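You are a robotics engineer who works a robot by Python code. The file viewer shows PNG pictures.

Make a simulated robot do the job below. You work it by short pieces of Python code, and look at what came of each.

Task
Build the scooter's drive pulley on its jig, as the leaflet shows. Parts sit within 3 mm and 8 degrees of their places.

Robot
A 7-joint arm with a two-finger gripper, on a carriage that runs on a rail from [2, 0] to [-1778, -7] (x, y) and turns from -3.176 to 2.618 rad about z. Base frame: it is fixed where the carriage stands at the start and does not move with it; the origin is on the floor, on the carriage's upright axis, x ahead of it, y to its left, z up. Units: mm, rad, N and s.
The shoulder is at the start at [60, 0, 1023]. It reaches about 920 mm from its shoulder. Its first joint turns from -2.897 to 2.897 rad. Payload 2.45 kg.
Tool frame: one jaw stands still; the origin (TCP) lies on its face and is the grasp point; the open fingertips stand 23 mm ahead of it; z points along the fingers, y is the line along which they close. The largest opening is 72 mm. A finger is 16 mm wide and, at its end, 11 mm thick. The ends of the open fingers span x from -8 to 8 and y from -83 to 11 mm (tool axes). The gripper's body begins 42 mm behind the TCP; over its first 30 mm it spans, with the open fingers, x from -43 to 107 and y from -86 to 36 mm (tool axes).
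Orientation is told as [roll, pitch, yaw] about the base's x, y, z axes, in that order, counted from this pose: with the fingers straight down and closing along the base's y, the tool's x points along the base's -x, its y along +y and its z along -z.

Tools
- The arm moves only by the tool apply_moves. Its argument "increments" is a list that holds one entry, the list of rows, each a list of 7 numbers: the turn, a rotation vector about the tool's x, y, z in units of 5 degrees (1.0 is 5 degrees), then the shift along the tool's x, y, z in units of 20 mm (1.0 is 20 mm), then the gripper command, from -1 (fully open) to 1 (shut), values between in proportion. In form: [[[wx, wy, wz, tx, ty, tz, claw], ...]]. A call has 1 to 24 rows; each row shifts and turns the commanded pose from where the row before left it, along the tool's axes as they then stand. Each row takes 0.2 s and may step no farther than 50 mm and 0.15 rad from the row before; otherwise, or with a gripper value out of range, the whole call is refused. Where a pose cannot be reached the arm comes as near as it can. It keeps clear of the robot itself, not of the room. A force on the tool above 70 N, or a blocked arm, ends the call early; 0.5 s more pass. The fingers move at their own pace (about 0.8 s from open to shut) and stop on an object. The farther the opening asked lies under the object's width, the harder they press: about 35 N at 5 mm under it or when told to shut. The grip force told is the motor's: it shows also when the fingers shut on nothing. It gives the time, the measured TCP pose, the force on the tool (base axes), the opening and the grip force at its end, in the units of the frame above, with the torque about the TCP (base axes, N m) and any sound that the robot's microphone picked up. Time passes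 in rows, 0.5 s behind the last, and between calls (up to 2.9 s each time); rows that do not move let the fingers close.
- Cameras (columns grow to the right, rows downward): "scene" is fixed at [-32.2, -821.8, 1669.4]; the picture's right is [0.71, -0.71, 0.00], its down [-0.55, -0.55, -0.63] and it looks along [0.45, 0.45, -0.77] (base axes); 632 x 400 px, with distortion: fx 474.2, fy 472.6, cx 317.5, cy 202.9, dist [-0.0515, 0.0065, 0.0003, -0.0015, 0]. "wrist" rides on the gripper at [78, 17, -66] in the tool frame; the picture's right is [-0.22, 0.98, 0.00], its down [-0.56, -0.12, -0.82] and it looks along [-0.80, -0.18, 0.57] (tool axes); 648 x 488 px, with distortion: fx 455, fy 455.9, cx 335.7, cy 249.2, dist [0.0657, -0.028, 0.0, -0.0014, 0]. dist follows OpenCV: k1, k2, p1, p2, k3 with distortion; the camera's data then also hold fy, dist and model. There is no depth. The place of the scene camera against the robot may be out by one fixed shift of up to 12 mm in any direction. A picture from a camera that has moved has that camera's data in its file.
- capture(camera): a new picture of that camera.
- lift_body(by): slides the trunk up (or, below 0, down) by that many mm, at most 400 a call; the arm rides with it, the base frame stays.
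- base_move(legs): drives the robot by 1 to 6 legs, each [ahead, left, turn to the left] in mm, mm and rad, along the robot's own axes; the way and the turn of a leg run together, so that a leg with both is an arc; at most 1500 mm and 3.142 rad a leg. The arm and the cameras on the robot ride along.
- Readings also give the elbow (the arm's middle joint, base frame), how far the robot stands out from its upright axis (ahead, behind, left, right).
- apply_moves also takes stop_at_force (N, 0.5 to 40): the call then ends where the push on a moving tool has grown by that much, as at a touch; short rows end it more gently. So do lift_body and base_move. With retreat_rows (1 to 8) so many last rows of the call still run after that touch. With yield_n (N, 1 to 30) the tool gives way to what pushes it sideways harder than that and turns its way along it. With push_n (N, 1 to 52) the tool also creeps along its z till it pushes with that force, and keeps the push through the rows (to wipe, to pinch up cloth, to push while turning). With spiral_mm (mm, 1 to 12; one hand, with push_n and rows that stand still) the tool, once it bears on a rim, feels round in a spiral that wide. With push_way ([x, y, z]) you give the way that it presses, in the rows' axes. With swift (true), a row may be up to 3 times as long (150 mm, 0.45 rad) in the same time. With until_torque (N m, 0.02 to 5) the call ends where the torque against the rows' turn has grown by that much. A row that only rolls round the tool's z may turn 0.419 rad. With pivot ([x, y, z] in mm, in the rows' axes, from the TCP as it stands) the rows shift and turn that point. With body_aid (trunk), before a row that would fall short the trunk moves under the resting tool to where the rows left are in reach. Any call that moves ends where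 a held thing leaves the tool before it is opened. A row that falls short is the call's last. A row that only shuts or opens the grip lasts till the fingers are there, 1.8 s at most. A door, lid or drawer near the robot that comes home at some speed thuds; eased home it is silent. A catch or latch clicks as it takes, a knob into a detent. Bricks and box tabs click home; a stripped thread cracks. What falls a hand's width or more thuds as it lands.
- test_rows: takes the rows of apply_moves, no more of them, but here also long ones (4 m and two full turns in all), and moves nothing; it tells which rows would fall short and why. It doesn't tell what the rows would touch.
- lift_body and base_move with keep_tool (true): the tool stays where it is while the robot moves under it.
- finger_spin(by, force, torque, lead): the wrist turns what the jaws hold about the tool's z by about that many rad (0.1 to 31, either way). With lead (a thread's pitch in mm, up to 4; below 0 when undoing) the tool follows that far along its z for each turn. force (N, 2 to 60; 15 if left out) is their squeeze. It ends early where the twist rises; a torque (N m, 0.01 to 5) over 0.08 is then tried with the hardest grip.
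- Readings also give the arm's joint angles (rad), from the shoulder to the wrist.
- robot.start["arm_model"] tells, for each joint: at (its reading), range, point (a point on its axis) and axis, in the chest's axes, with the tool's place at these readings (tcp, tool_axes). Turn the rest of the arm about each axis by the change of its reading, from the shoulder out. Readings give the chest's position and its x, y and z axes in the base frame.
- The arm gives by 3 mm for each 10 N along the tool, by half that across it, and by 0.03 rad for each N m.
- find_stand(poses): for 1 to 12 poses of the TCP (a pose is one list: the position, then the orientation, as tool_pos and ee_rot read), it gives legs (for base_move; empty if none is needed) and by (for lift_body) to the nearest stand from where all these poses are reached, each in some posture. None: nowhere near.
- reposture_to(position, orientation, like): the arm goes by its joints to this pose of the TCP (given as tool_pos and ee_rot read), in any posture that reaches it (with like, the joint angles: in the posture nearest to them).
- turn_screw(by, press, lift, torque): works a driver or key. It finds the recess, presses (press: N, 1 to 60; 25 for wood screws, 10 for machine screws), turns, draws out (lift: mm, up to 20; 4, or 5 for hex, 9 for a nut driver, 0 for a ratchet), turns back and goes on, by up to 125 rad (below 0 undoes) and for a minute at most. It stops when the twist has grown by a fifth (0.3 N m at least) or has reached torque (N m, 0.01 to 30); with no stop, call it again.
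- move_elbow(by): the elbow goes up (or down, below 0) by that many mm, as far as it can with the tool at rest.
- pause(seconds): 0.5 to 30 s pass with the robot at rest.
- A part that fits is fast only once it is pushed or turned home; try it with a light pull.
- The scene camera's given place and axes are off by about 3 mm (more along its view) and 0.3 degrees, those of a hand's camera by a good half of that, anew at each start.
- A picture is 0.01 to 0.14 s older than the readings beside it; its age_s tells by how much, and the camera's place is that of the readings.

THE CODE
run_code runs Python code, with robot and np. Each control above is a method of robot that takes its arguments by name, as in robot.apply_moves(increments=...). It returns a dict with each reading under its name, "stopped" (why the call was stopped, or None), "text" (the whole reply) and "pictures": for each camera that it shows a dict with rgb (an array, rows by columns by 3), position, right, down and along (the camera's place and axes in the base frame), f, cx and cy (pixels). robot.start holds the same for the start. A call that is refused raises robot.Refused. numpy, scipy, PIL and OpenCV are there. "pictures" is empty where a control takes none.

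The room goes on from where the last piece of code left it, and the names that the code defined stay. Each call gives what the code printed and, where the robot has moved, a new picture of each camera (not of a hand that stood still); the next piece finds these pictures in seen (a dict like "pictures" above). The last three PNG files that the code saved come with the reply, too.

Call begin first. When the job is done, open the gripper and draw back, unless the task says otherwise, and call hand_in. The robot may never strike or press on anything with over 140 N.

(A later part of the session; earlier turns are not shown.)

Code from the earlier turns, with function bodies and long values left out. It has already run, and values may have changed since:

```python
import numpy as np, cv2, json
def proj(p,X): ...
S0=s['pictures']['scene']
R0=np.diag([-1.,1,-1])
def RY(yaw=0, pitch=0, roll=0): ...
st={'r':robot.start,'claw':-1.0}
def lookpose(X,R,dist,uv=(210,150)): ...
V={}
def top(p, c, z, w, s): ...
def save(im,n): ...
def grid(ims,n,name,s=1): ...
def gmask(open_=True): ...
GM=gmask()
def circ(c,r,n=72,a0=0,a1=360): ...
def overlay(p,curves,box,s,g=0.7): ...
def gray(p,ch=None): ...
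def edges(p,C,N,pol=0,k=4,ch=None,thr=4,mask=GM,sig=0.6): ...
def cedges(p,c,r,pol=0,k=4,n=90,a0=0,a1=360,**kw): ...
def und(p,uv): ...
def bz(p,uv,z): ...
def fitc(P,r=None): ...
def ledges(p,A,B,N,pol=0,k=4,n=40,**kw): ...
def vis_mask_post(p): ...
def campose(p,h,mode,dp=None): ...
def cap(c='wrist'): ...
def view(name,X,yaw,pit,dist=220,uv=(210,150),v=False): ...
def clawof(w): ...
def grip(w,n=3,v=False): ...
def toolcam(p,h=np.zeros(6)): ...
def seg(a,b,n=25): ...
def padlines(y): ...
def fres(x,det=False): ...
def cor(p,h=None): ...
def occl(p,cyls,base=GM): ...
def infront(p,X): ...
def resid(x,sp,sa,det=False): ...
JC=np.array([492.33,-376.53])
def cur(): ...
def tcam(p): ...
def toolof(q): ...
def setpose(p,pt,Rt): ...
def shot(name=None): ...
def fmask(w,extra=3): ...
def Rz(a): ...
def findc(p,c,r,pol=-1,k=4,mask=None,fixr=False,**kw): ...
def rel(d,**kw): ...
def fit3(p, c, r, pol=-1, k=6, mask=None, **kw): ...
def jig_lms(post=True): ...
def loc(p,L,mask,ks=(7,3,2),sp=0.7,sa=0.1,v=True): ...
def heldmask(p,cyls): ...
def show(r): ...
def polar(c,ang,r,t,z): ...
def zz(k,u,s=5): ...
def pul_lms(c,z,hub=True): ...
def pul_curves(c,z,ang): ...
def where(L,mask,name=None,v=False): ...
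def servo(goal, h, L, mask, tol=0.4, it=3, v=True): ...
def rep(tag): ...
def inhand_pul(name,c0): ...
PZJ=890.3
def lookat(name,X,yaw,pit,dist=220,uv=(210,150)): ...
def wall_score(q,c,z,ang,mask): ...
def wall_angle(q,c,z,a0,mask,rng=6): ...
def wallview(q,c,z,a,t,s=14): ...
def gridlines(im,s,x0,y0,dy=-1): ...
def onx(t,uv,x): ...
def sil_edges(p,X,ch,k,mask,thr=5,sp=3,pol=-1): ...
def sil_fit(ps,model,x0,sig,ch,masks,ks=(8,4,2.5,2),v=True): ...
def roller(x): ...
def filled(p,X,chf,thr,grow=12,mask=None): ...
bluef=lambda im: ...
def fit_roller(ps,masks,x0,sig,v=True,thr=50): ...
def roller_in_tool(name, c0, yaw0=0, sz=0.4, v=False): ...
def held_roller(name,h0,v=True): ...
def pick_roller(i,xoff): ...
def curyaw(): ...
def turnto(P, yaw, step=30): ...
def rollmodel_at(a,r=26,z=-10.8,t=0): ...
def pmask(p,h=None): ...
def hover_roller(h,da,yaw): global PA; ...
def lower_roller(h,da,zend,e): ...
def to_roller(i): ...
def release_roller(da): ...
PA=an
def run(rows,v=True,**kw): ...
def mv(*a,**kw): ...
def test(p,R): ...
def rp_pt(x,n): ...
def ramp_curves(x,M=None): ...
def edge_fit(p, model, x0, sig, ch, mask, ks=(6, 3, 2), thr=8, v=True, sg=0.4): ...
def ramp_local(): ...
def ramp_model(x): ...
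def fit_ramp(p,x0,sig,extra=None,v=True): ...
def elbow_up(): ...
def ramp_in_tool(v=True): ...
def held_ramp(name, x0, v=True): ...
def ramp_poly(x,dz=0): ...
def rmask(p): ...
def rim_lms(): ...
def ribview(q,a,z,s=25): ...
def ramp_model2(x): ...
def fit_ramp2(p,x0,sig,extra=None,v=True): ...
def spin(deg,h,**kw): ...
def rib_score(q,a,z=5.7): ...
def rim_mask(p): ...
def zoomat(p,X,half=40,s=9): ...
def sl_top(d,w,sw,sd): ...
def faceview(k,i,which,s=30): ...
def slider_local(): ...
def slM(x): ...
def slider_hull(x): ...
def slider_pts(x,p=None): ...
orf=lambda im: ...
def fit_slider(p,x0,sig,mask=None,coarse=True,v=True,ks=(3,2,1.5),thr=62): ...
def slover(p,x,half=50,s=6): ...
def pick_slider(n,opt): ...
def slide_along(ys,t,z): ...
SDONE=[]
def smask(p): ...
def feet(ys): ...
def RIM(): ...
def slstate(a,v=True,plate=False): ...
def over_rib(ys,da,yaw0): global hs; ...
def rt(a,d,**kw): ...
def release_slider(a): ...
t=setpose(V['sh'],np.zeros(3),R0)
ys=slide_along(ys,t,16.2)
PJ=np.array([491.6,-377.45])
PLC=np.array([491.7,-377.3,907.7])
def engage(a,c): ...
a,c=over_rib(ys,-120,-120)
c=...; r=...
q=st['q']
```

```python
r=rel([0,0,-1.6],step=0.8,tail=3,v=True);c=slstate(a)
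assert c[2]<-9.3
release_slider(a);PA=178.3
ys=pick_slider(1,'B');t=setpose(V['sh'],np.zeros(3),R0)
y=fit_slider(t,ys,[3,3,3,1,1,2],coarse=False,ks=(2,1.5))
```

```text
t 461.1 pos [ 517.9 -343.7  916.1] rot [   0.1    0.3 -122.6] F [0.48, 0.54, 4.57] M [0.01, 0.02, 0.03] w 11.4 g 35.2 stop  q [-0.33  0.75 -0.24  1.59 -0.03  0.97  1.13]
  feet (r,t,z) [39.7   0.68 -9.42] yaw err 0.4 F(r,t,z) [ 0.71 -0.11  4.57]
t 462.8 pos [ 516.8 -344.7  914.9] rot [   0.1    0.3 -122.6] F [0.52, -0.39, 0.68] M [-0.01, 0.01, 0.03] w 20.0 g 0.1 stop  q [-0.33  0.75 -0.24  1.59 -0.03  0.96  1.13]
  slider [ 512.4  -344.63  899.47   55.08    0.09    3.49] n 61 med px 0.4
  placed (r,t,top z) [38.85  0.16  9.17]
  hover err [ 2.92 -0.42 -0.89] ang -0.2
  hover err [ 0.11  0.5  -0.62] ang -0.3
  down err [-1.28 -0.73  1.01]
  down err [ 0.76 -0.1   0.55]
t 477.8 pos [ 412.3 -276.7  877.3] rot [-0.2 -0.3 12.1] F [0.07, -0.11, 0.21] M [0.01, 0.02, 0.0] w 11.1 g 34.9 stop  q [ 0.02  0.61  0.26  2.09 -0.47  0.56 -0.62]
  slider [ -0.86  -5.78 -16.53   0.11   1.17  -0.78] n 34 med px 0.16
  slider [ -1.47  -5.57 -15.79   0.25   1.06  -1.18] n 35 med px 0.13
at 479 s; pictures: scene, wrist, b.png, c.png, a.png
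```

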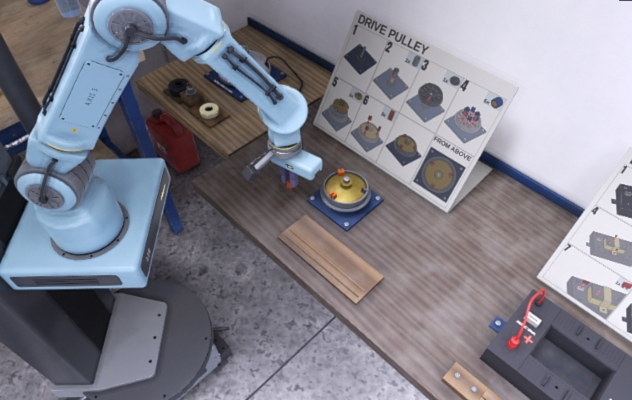

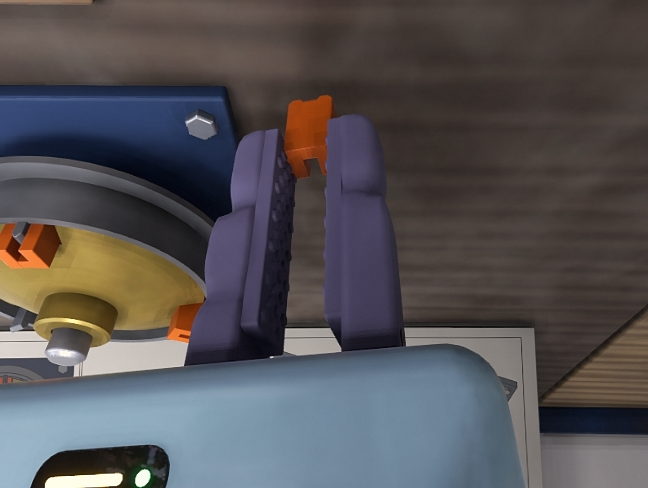

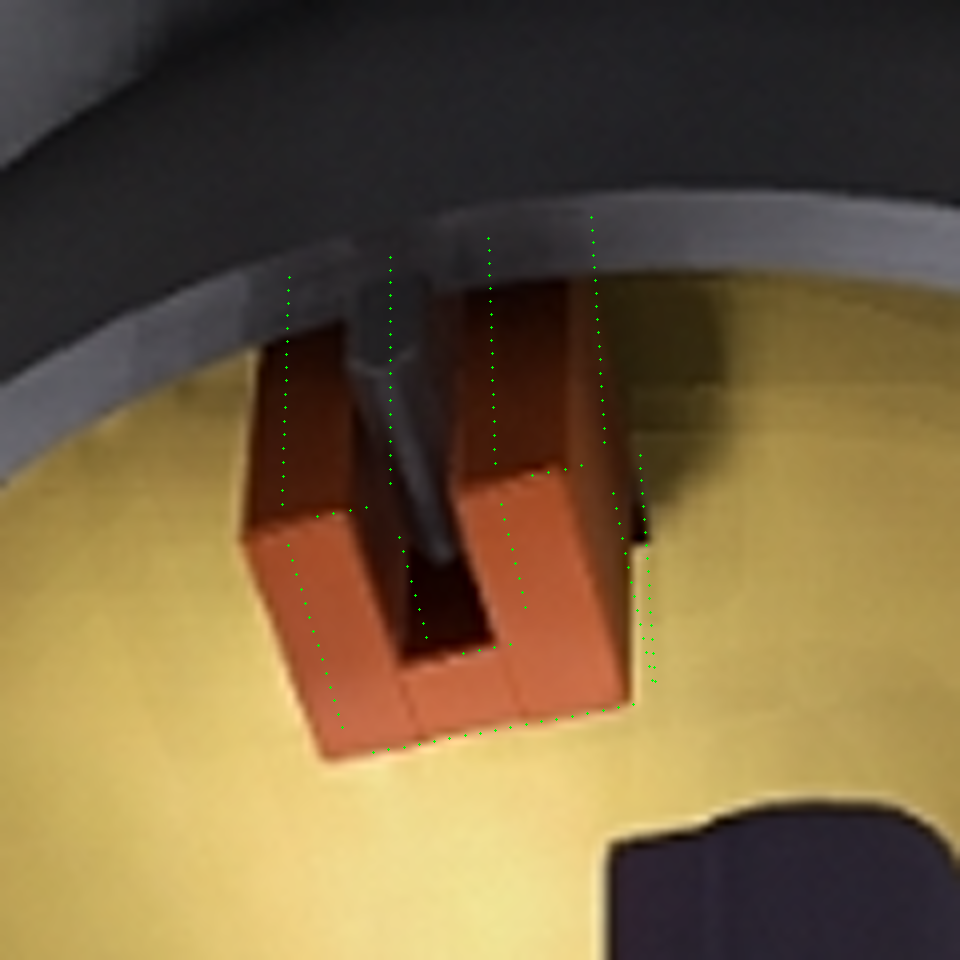

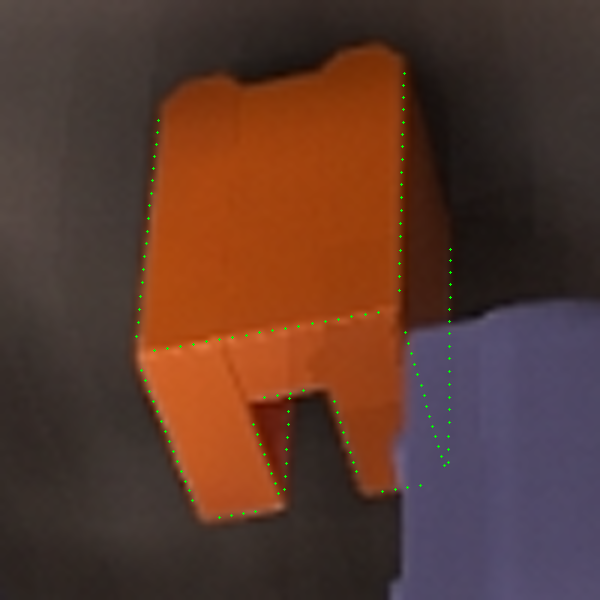

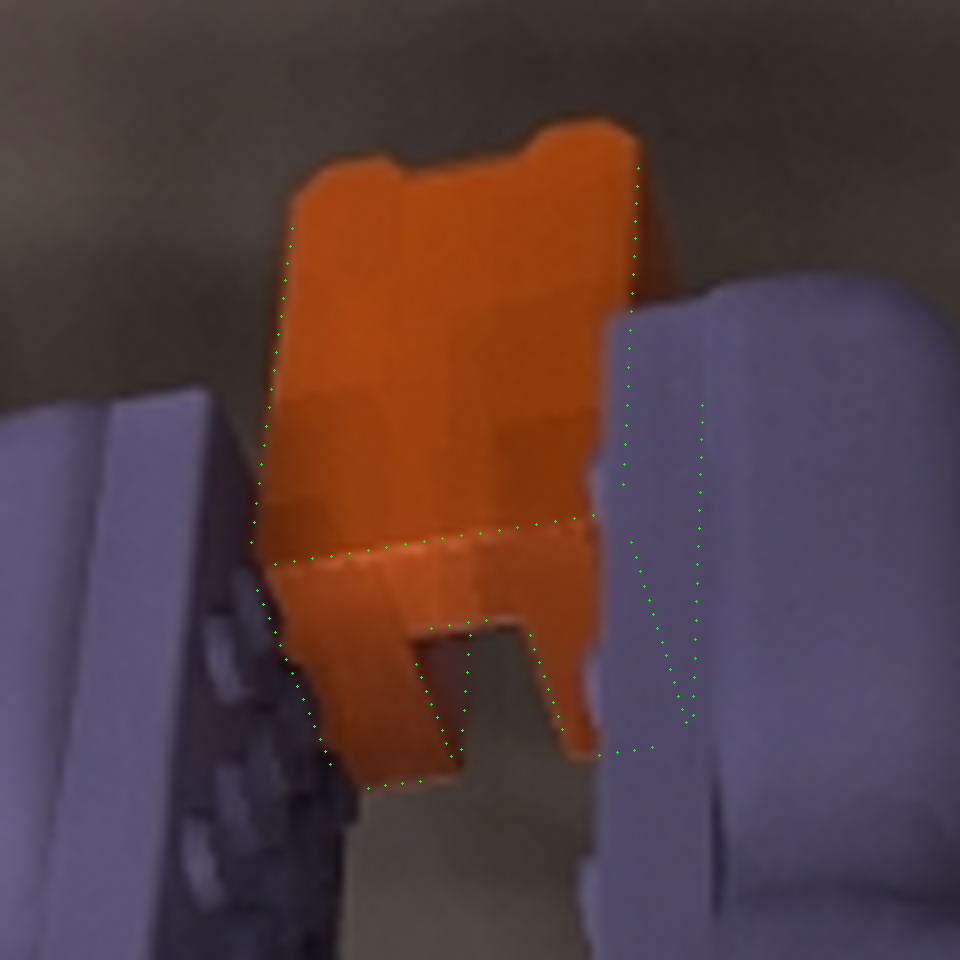

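```python
ys=slide_along(ys,t,17.3);ys[3:]=[0.1,0.6,0.0];print(ys);st['ys']=ys
mv([st['p'][0],st['p'][1],985],step=25)
R=RY(-50,22);P=lookpose([*JC,890],R,225,(125,130));print(P);test(P,R)
turnto([470,-360,1000],-50);p=lookat('x0',[*JC,890],-50,22,225,(125,130));st['yaw']=-50.
q=loc(p,RIM(),smask(p));V['x0']=q
m=smask(q)^occl(q,[(JC,14,892,909)],GM*0)
xw=fit_ramp2(q,[*PLC,59.6,0,0],[1,1,.3,2,.3,.3],extra=m&1)
grid([ribview(q,a_,z,20) for z in(PZJ+5.7,PZJ+9.5) for a_ in(59.6,179.6,299.6)],3,'b.png')
```

```text
[ -0.14  -6.   -17.3    0.1    0.6    0.  ]
[ 573.47 -314.69  985.74]
[ 573. -315.  986.] every row is in reach
   c 155 0.01 0.04;   c 120 -0.02 0.05;
   corr [-0.17 -1.86  0.22 -0.    0.    0.  ]
  fit [ 491.55 -378.08  907.86   59.83    0.23    0.05   -0.01] n 114 med px 0.09
at 484 s; pictures: scene, wrist, b.png
```

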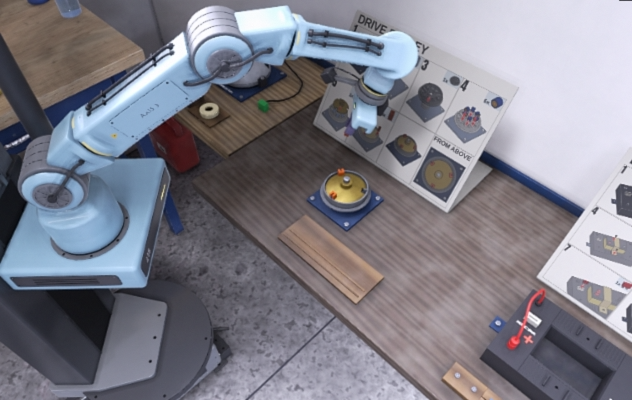

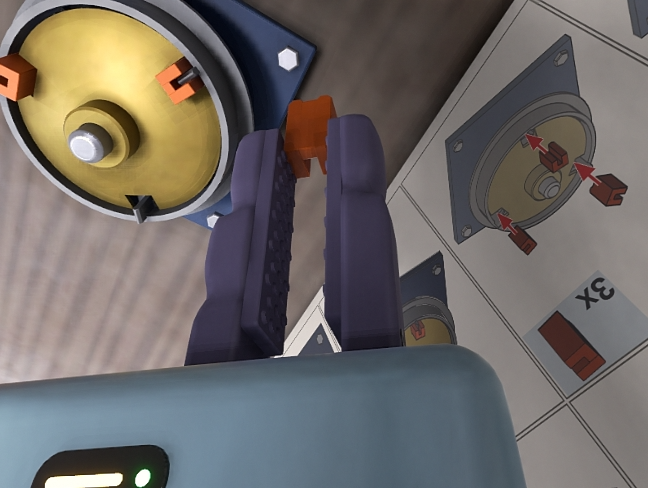

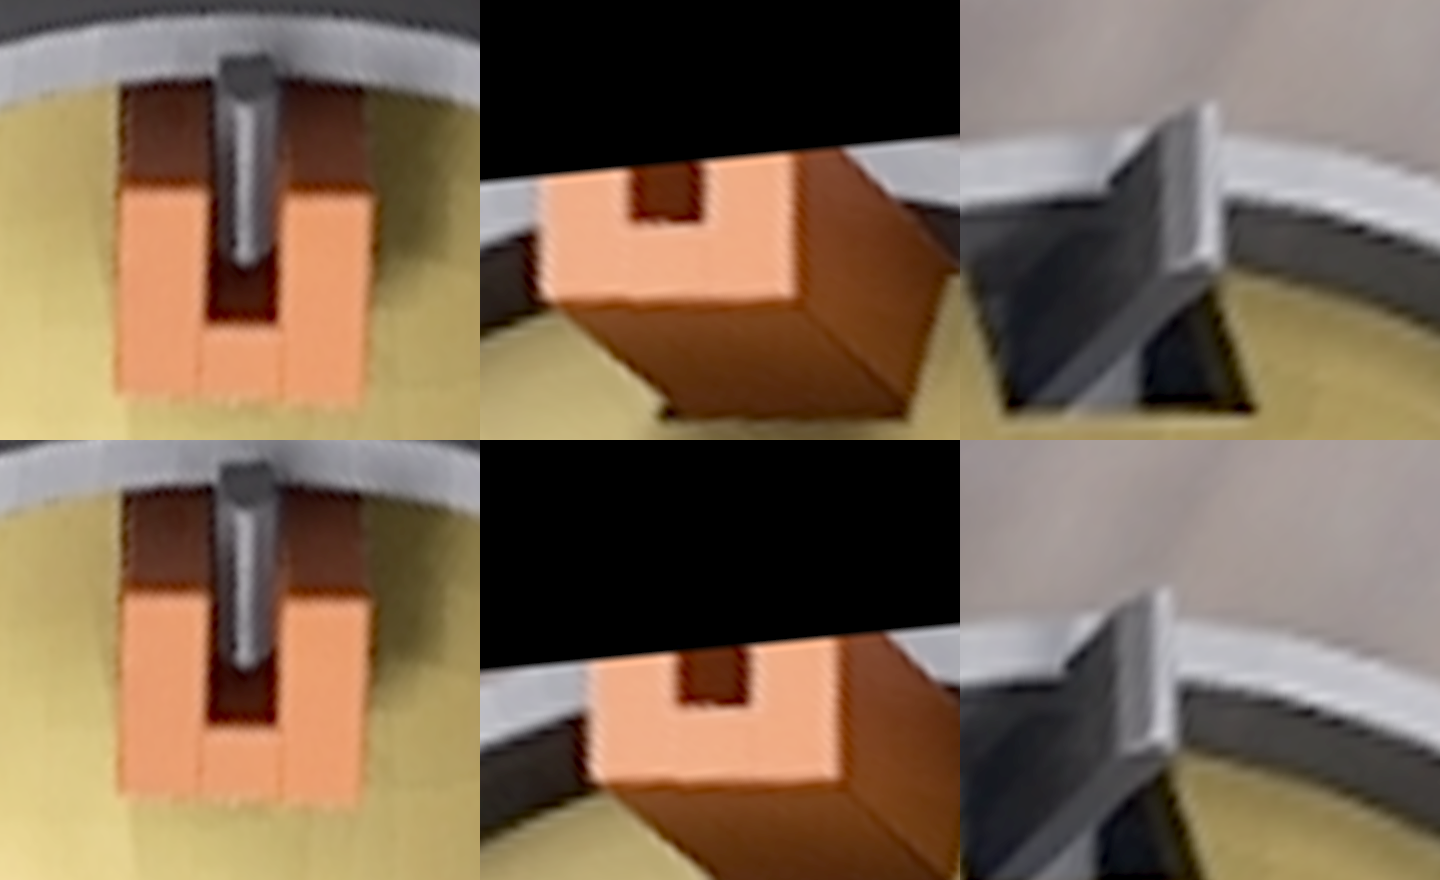

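```python
PA=179.3;PLA=59.8;PJ=np.array([491.7,-376.6]);PLC=np.array([491.65,-377.25,907.8]);SDONE[:]=[179.3,59.3]
mv([520,-400,990],RY(-50))
a,c=over_rib(ys,120,-60);r,c=engage(a,c)
```

```text
servo err [-2.38 -1.21 -8.39] rot [-0.05 -0.45  0.11]
  servo err [ 0.63  1.13 -0.54] rot [-0.07 -0.45  0.12]
  servo err [ 0.37 -0.5  -0.3 ] rot [-0.02 -0.54  0.16]
  servo err [-0.48  0.19 -0.35] rot [-0.12 -0.49  0.16]
  feet (r,t,z) [39.2   0.33  8.85] yaw err 0.16 F(r,t,z) [-0.26 -0.28 -0.07]
  plate offset (r,t) [ 0.39 -0.21] ang 59.94
t 491.7 pos [ 516.4 -407.8  927.9] rot [  0.4  -0.2 -60.7] F [-0.21, -0.23, 0.01] M [-0.01, 0.0, 0.0] w 11.1 g 34.9 stop  q [-0.06  0.8   0.05  1.43 -0.33  1.06  0.14]
  feet (r,t,z) [39.54  0.25  1.34] yaw err 0.16 F(r,t,z) [ 0.1  -0.3   0.01]
  plate offset (r,t) [ 0.43 -0.2 ] ang 59.82
  feet (r,t,z) [39.53  0.28  1.4 ] yaw err 0.16 F(r,t,z) [0.11 0.33 0.33]
  plate offset (r,t) [ 0.43 -0.17] ang 59.79
  feet (r,t,z) [39.58  0.26  1.38] yaw err 0.16 F(r,t,z) [-0.3  -0.   -0.35]
  plate offset (r,t) [ 0.44 -0.19] ang 59.84
  feet (r,t,z) [39.72  0.58  1.46] yaw err 0.13 F(r,t,z) [-1.1  -0.16  0.04]
  plate offset (r,t) [-0.04 -0.19] ang 59.84
at 494 s; pictures: scene, wrist, a.png, b.png
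```

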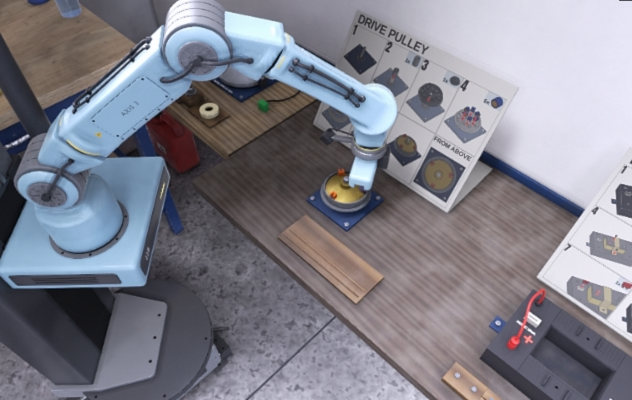

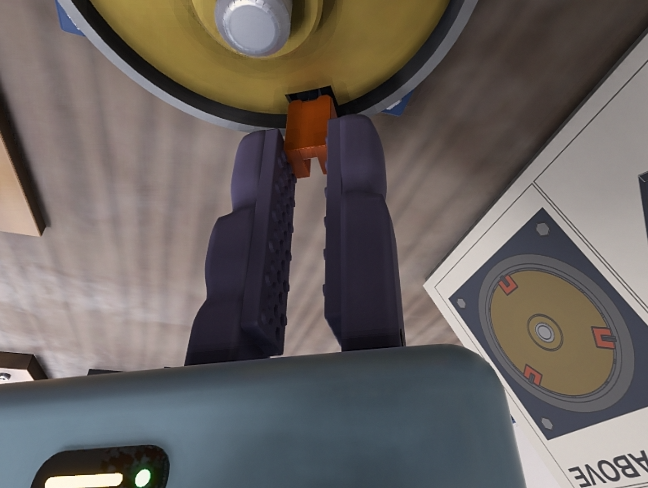

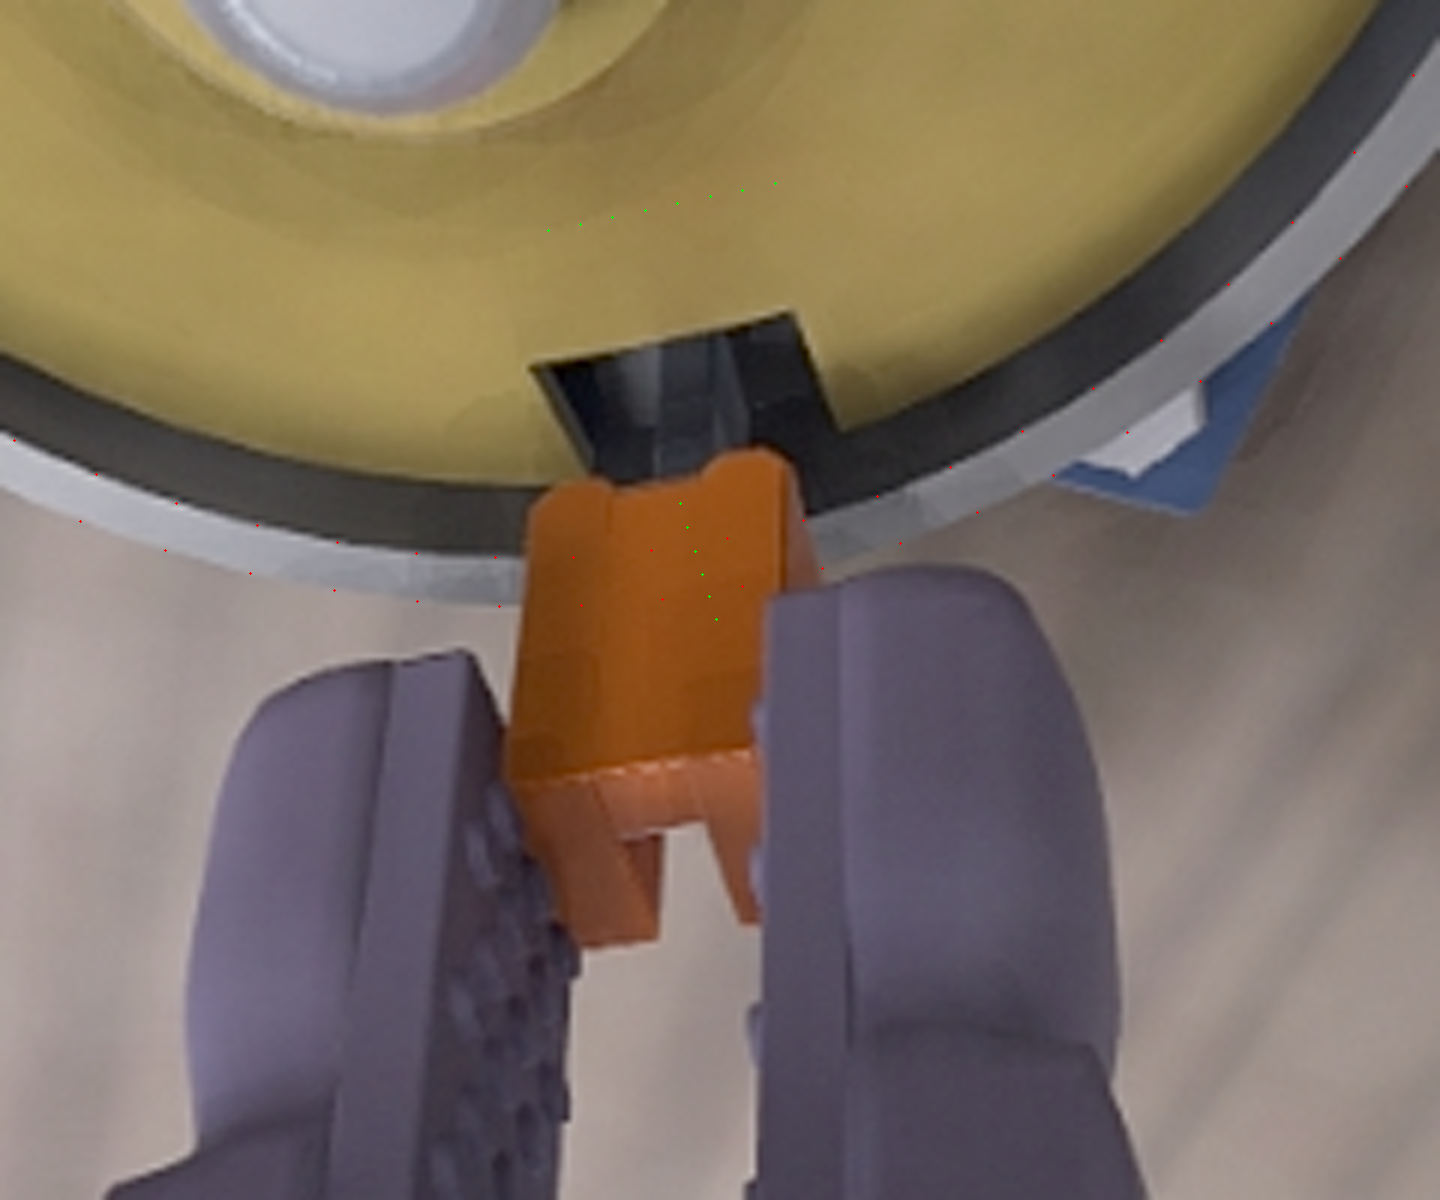

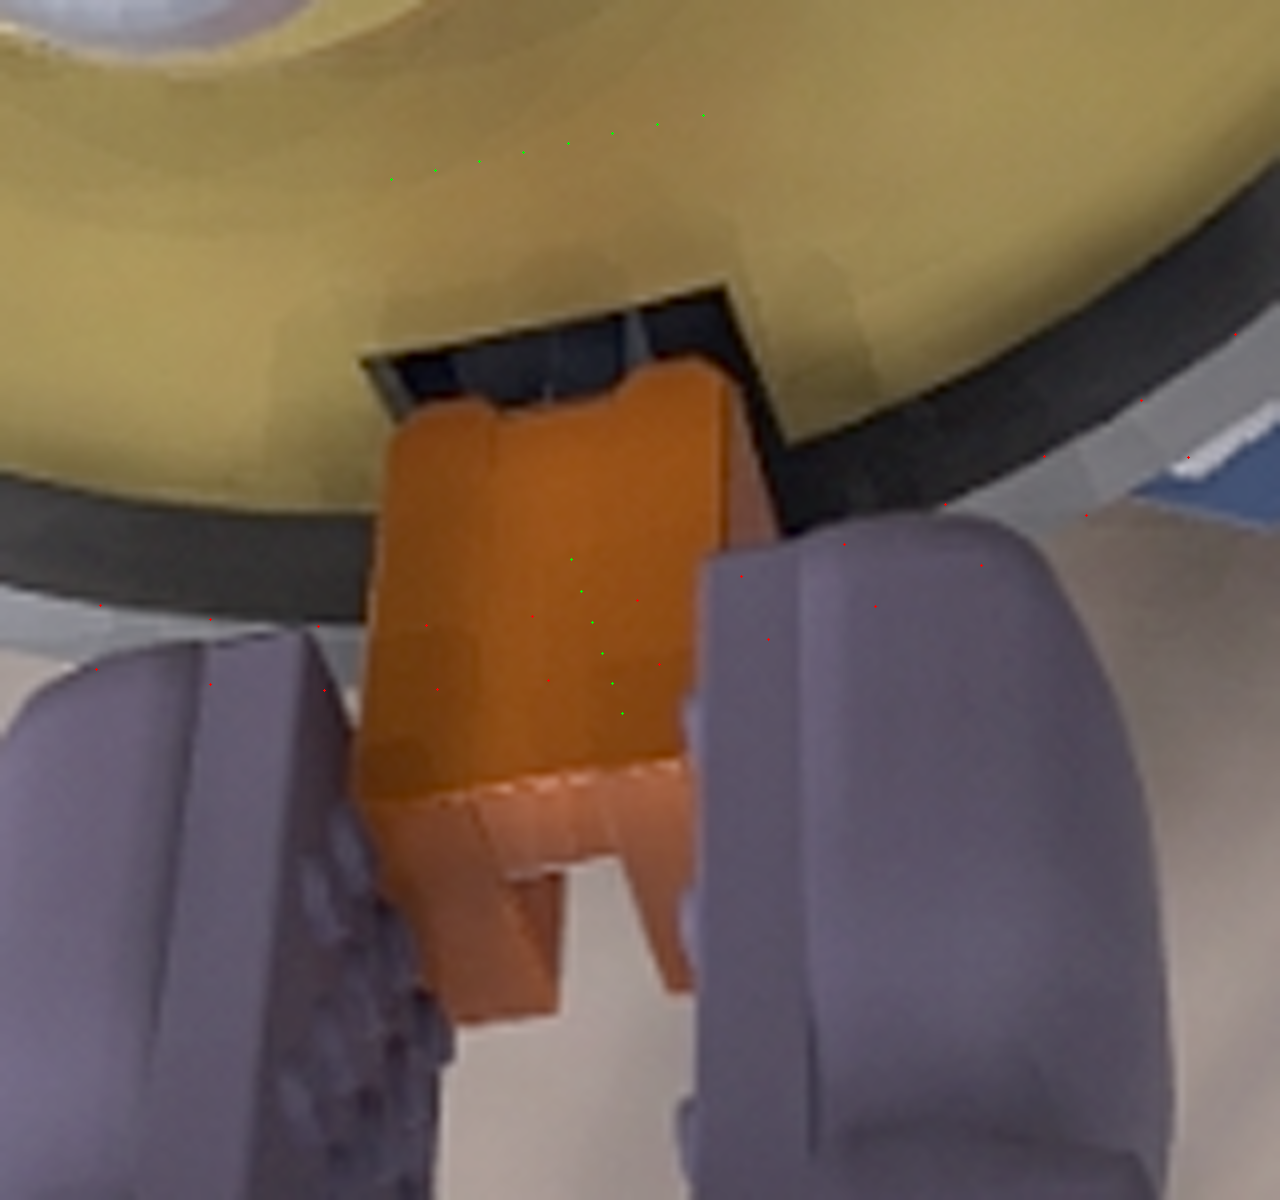

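```python
r=rt(a,[0.0,-0.4,-6],step=1.0,stop_at_force=5,tail=3,v=True);c=slstate(a,plate=True)
if not r['stopped']:
    r=rt(a,[np.clip(39.4-c[0],-.3,.3),0,-12.4-c[2]],step=1.0,stop_at_force=5,tail=3,v=True);c=slstate(a,plate=True)
q=st['q'];save(overlay(q,pul_curves(PJ,PZJ,PA)[::2],(240,70,400,220),8),'a.png')
```

```text
t 496.6 pos [ 515.9 -409.9  922.8] rot [  0.4  -0.1 -60.7] F [-1.22, 1.62, 0.18] M [0.04, 0.03, -0.03] w 11.1 g 35.4 stop  q [-0.06  0.81  0.05  1.43 -0.32  1.06  0.14]
  feet (r,t,z) [39.56 -0.46 -3.76] yaw err 0.12 F(r,t,z) [-2.01 -0.27  0.18]
  plate offset (r,t) [-0.49  0.02] ang 58.7
t 499.0 pos [ 514.7 -409.3  918.5] rot [  0.4  -0.2 -60.7] F [0.4, 0.2, 1.2] M [0.02, 0.02, 0.01] w 11.1 g 34.8 stop stopped in row 10: the force on the tool changed by as much  q [-0.06  0.82  0.05  1.44 -0.32  1.04  0.14]
  feet (r,t,z) [39.49 -0.84 -9.41] yaw err 0.1 F(r,t,z) [0.02 0.45 1.2 ]
  plate offset (r,t) [-0.62  0.17] ang 59.8
at 499 s; pictures: scene, wrist, a.png
```

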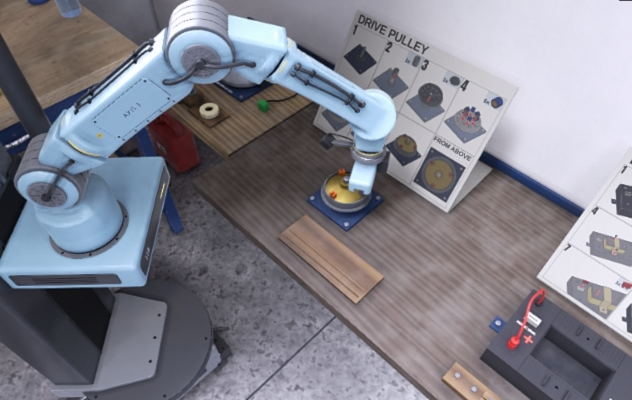

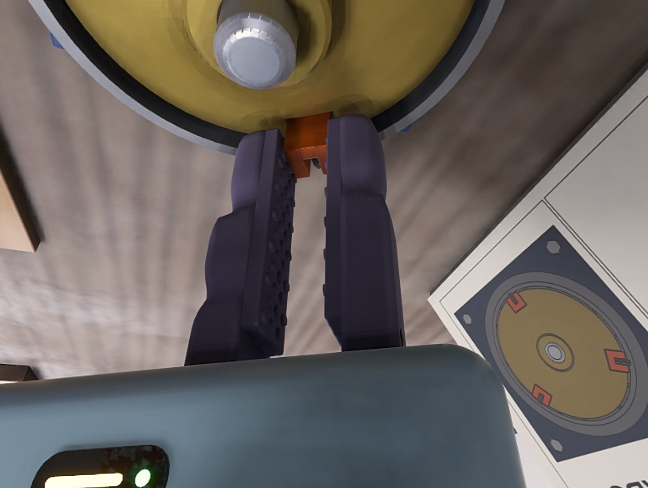

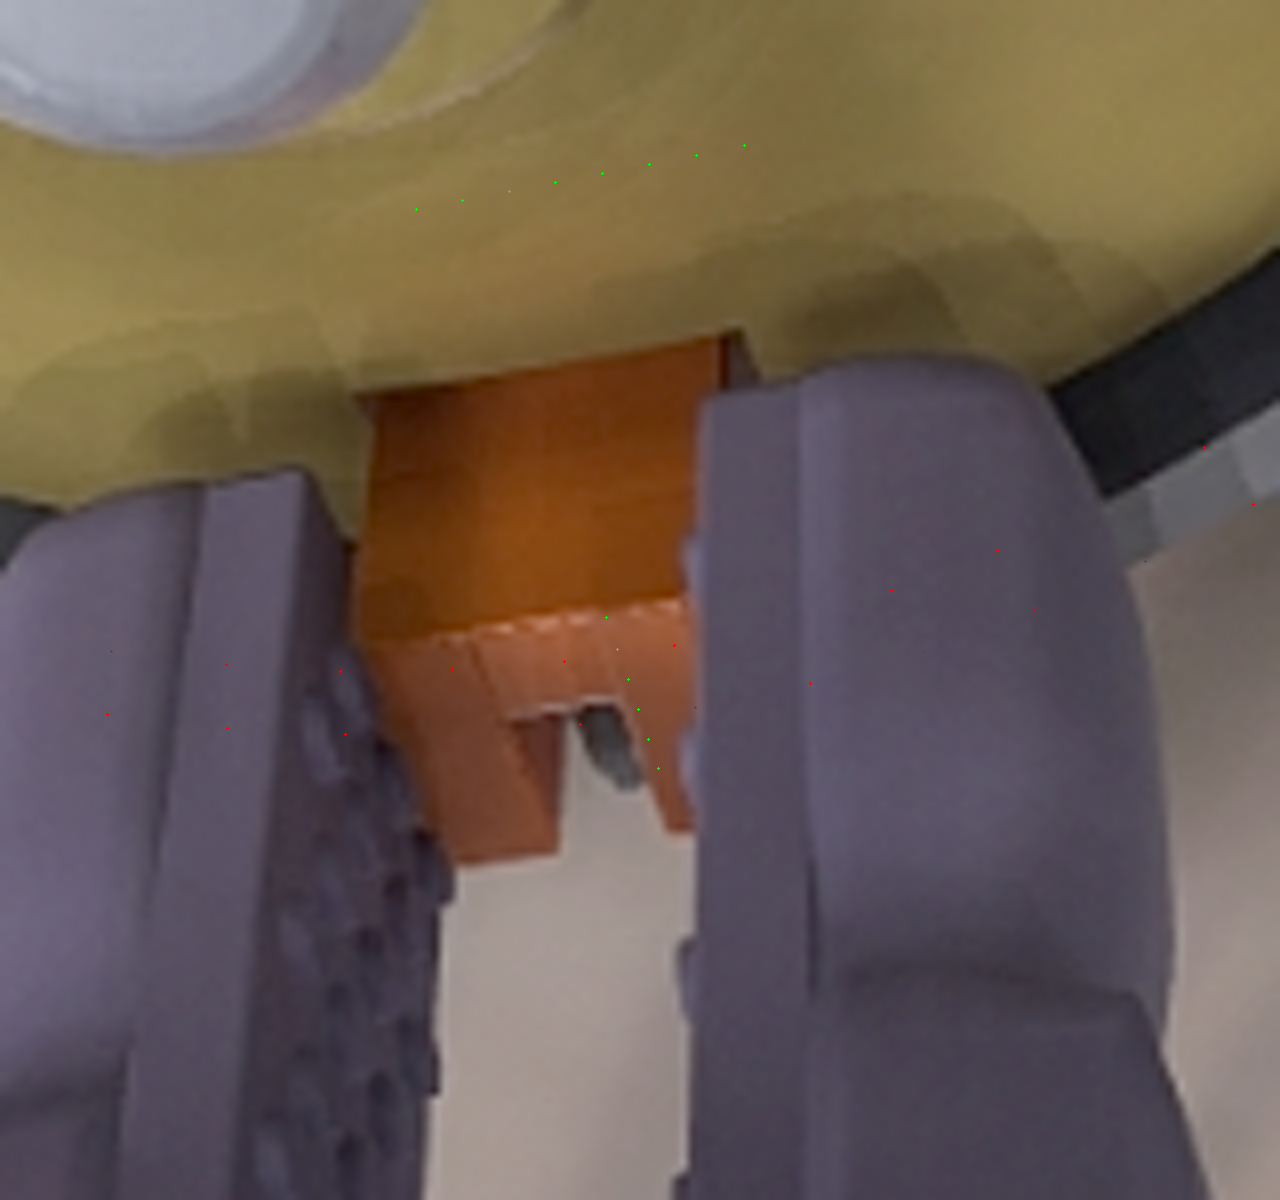

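```python
r=rel([0,0,-1.0],step=0.5,tail=3,v=True);c=slstate(a)
release_slider(a);mv([st['p'][0],st['p'][1],1000],step=20);grip(72)
FV=[]
for nm,yaw,pit in (('z0',-60,22),('z1',0,32),('z2',65,20),('z3',-130,12)):
    if nm=='z3': mv([470,-380,1000],RY(-30))
    p=lookat(nm,[*JC,892],yaw,pit,215,(205,140));st['yaw']=yaw
    q=loc(p,RIM(),smask(p));V[nm]=q;FV.append(q)
    m=occl(q,[(JC,8,908,919)],GM*0)
    for a_ in SDONE: cv2.fillConvexPoly(m,cv2.convexHull(proj(q,slider_hull([*polar(PJ,a_,39.8,0,PZJ+9.4),a_,0,0])).astype('i4')),1)
    fit_ramp2(q,[*PLC,59,0,0],[1,1,1,.3,1,1],extra=cv2.dilate(m,np.ones((9,9),'u1')))
grid([cv2.resize(q['rgb'][0:280,60:350],None,fx=2.7,fy=2.7,interpolation=cv2.INTER_CUBIC) for q in FV],2,'a.png')
grid([ribview(q,a_,PZJ+9.5,16) for q in FV for a_ in(58.5,178.5,298.5)],3,'b.png')
```

```text
t 500.1 pos [ 514.8 -409.3  918.4] rot [  0.4  -0.3 -60.7] F [-0.06, 0.12, 4.61] M [-0.01, 0.06, -0.02] w 11.1 g 35.1 stop  q [-0.06  0.82  0.05  1.44 -0.32  1.04  0.14]
  feet (r,t,z) [39.57 -0.87 -9.55] yaw err 0.09 F(r,t,z) [-0.13  0.01  4.61]
t 501.7 pos [ 515.3 -408.7  916.4] rot [  0.4  -0.2 -60.7] F [0.46, 0.42, 0.81] M [0.02, -0.02, 0.01] w 19.8 g 0.0 stop  q [-0.06  0.82  0.05  1.44 -0.32  1.03  0.14]
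  slider [ 511.4  -411.66  900.03  297.35   -4.2     0.8 ] n 46 med px 0.2
  placed (r,t,top z) [40.22  0.02  9.73]
   c 144 -0.01 0.04;   c 150 -0.01 0.04;
   corr [-0.22  0.35  0.41  0.02  0.01 -0.01]
  fit [ 491.58 -375.99  907.81   59.     -0.08    0.09    0.  ] n 57 med px 0.07
   c 126 -0.01 0.04;   c 155 -0.01 0.04;
   corr [-0.41  1.01  0.    0.02  0.01 -0.01]
  fit [ 491.54 -375.93  907.63   59.     -0.25    0.04    0.  ] n 60 med px 0.08
   c 139 0.02 0.04;   c 152 -0.03 0.05;
   corr [-2.15  1.64  0.62  0.03  0.03  0.  ]
  fit [ 491.74 -375.9   907.71   59.     -0.17    0.12    0.  ] n 56 med px 0.08
   c 138 0.0 0.03;   c 158 -0.01 0.05;
   corr [-0.19  0.28  0.28 -0.03 -0.04 -0.  ]
  fit [ 491.8  -376.13  907.83   59.      0.19    0.33    0.  ] n 56 med px 0.07
at 519 s; pictures: scene, wrist, a.png, b.png
```

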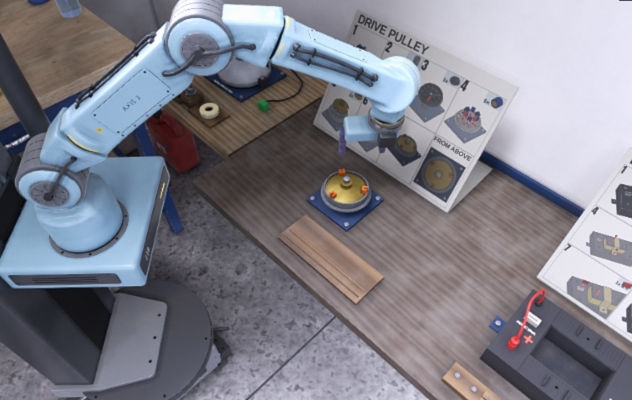

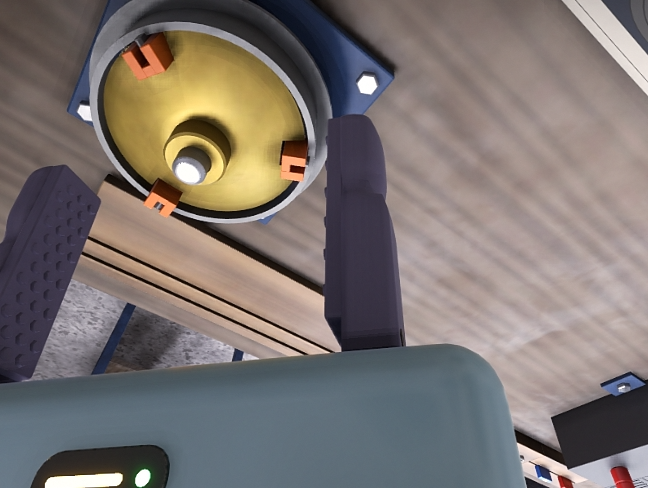

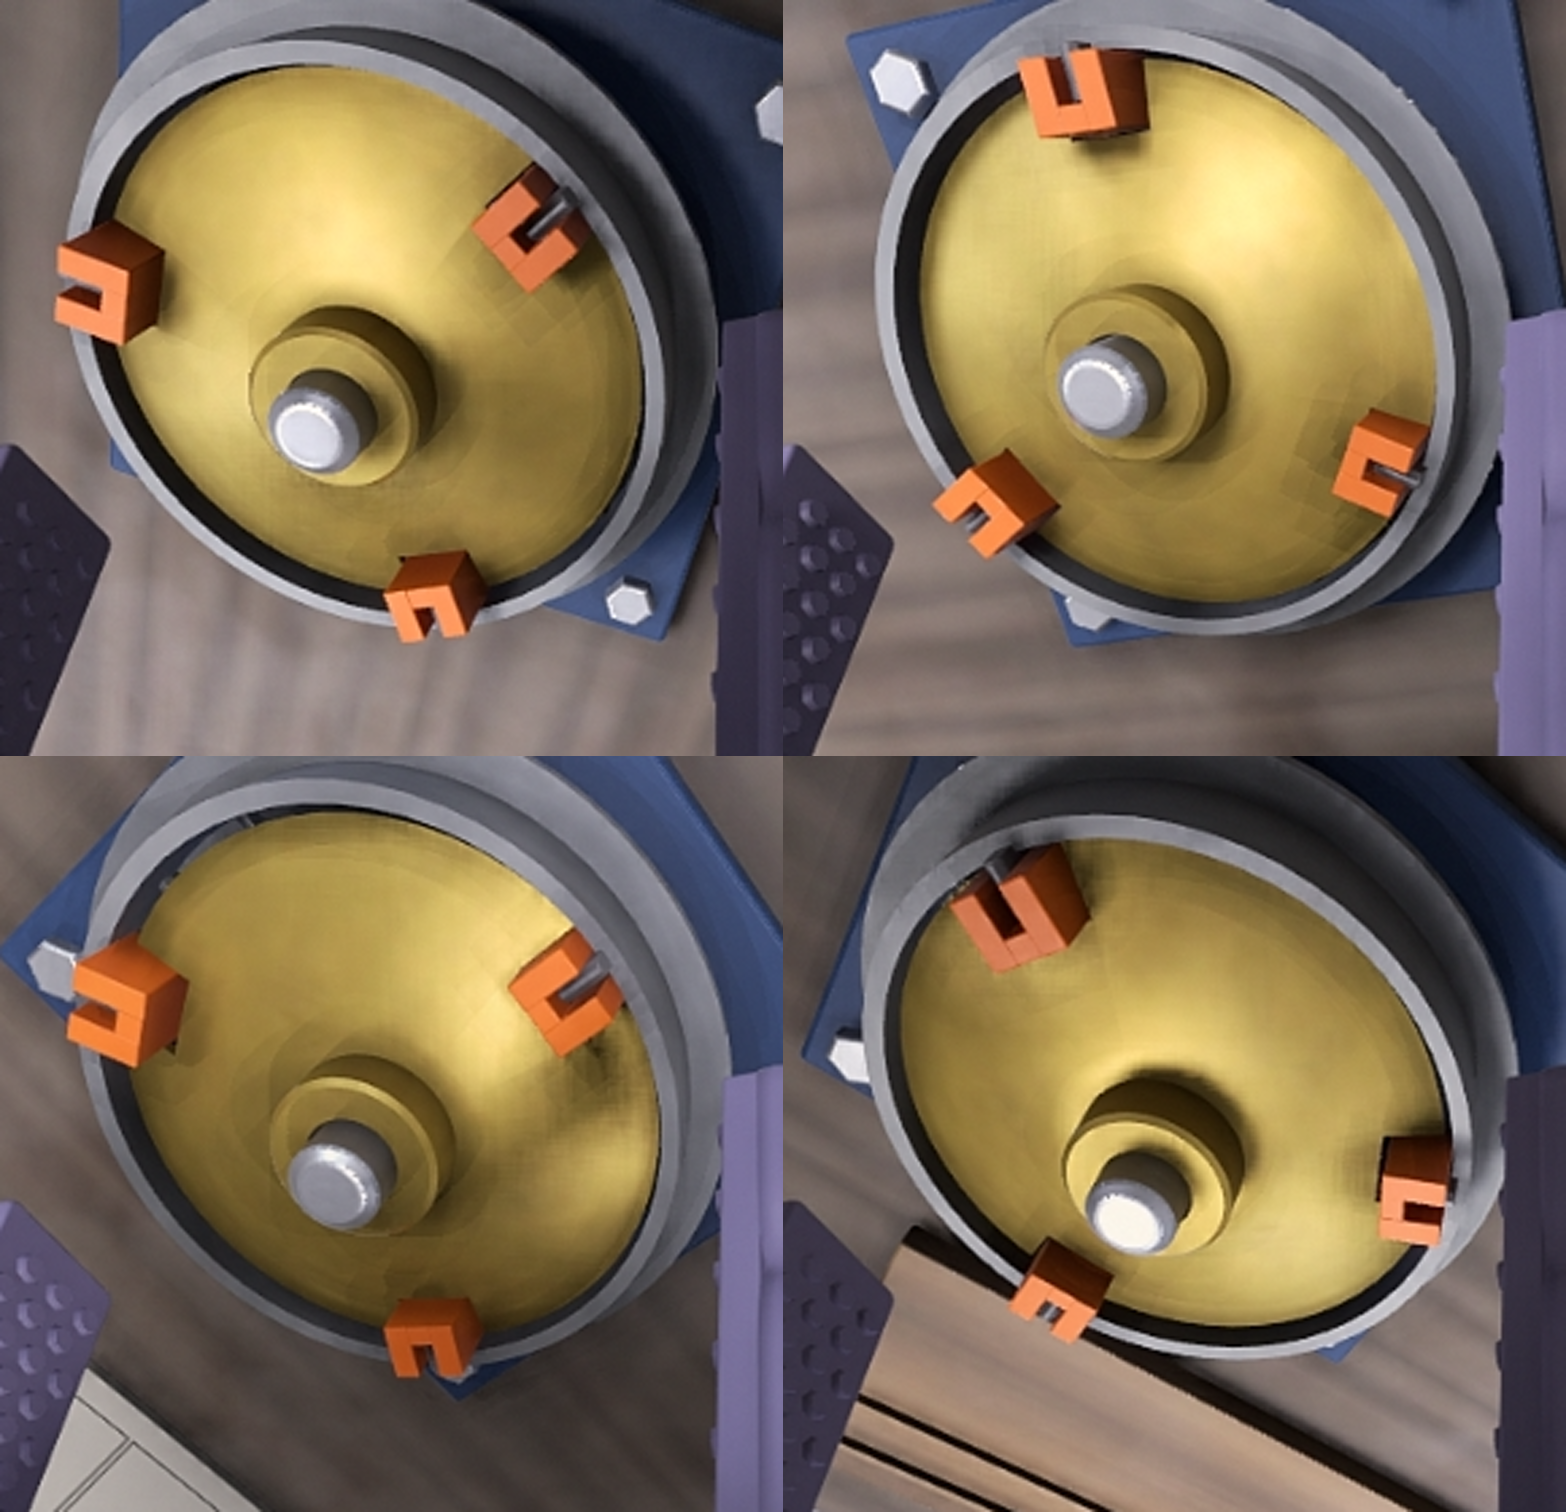

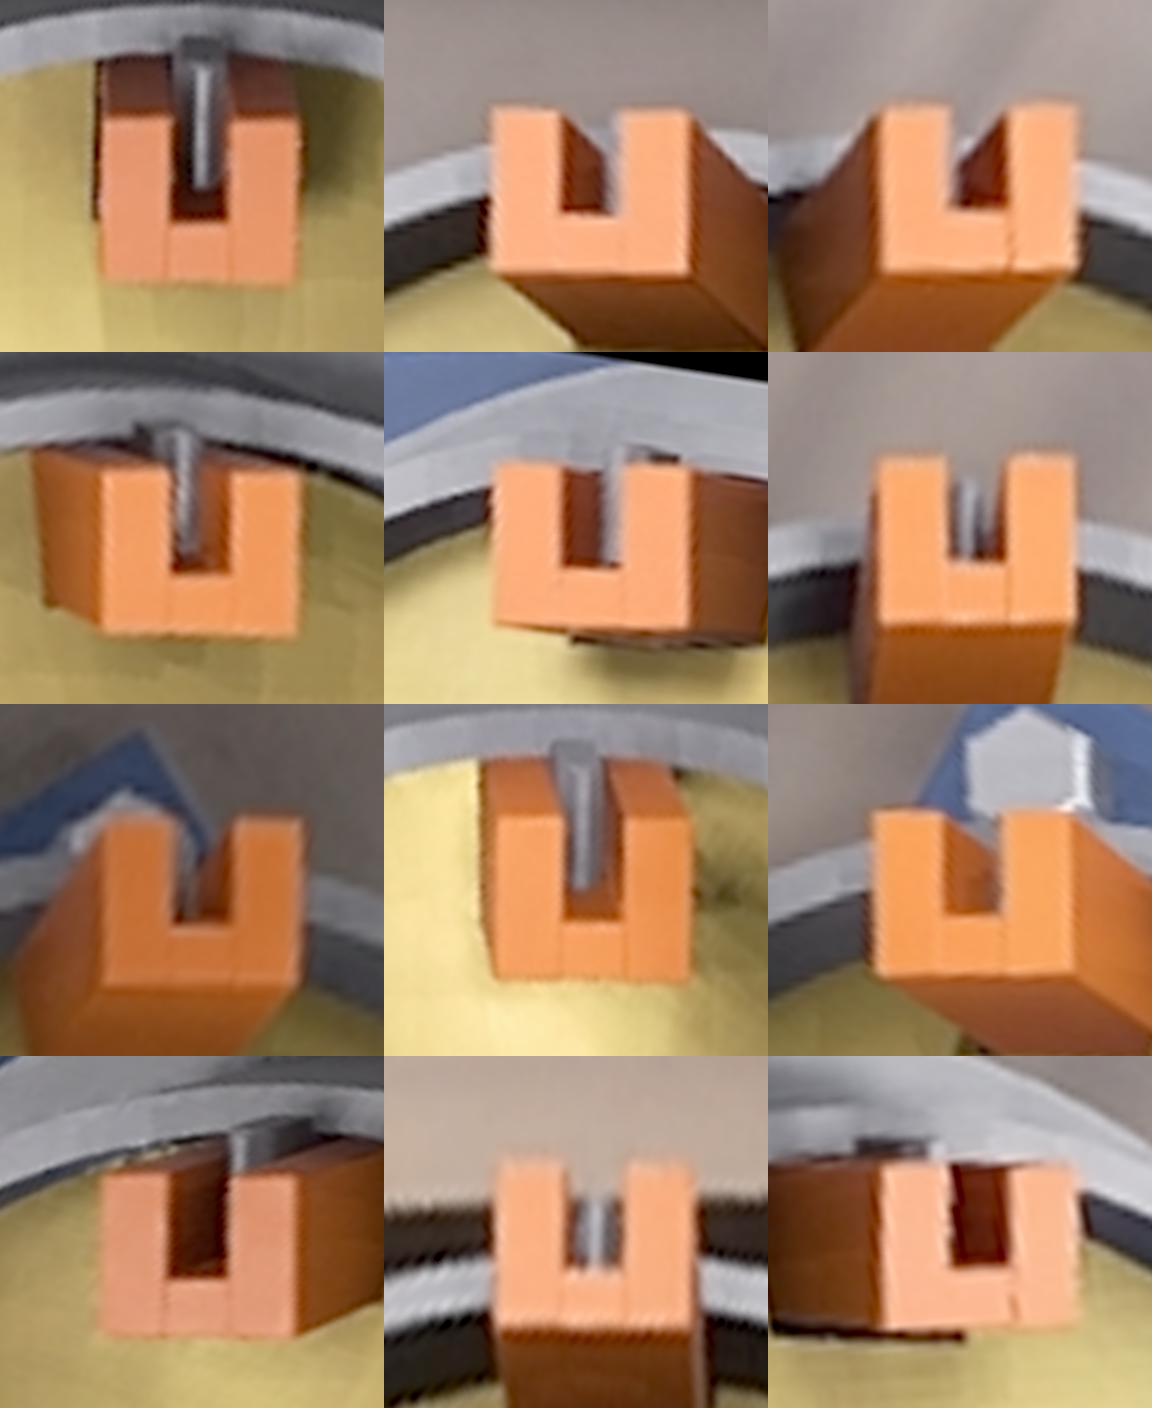

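```python
mv([470,-360,1040],RY(-90));mv([300,-400,1120],RY(0));mv([120,-430,1150],RY(0),tail=2,v=True)
r=robot.pause(seconds=2);st['r']=r;show(r)
Sf=robot.capture(camera='scene')['pictures']['scene']
grid([S0['rgb'],Sf['rgb']],1,'a.png',2)
```

```text
t 525.1 pos [ 119.5 -428.6 1146.9] rot [ 0.1 -0.6  0. ] F [-0.24, -0.38, 0.05] M [0.0, 0.02, 0.01] w 72.0 g 0.0 stop  q [ 0.68  0.11  0.06  1.87 -0.39  1.37 -1.77]
t 527.1 pos [ 119.9 -428.5 1146.8] rot [ 0.1 -0.5  0. ] F [-0.15, 0.04, -0.07] M [0.0, -0.02, -0.04] w 72.0 g 0.0 stop  q [ 0.68  0.11  0.06  1.87 -0.39  1.38 -1.77]
at 527 s; pictures: scene, wrist, a.png
```

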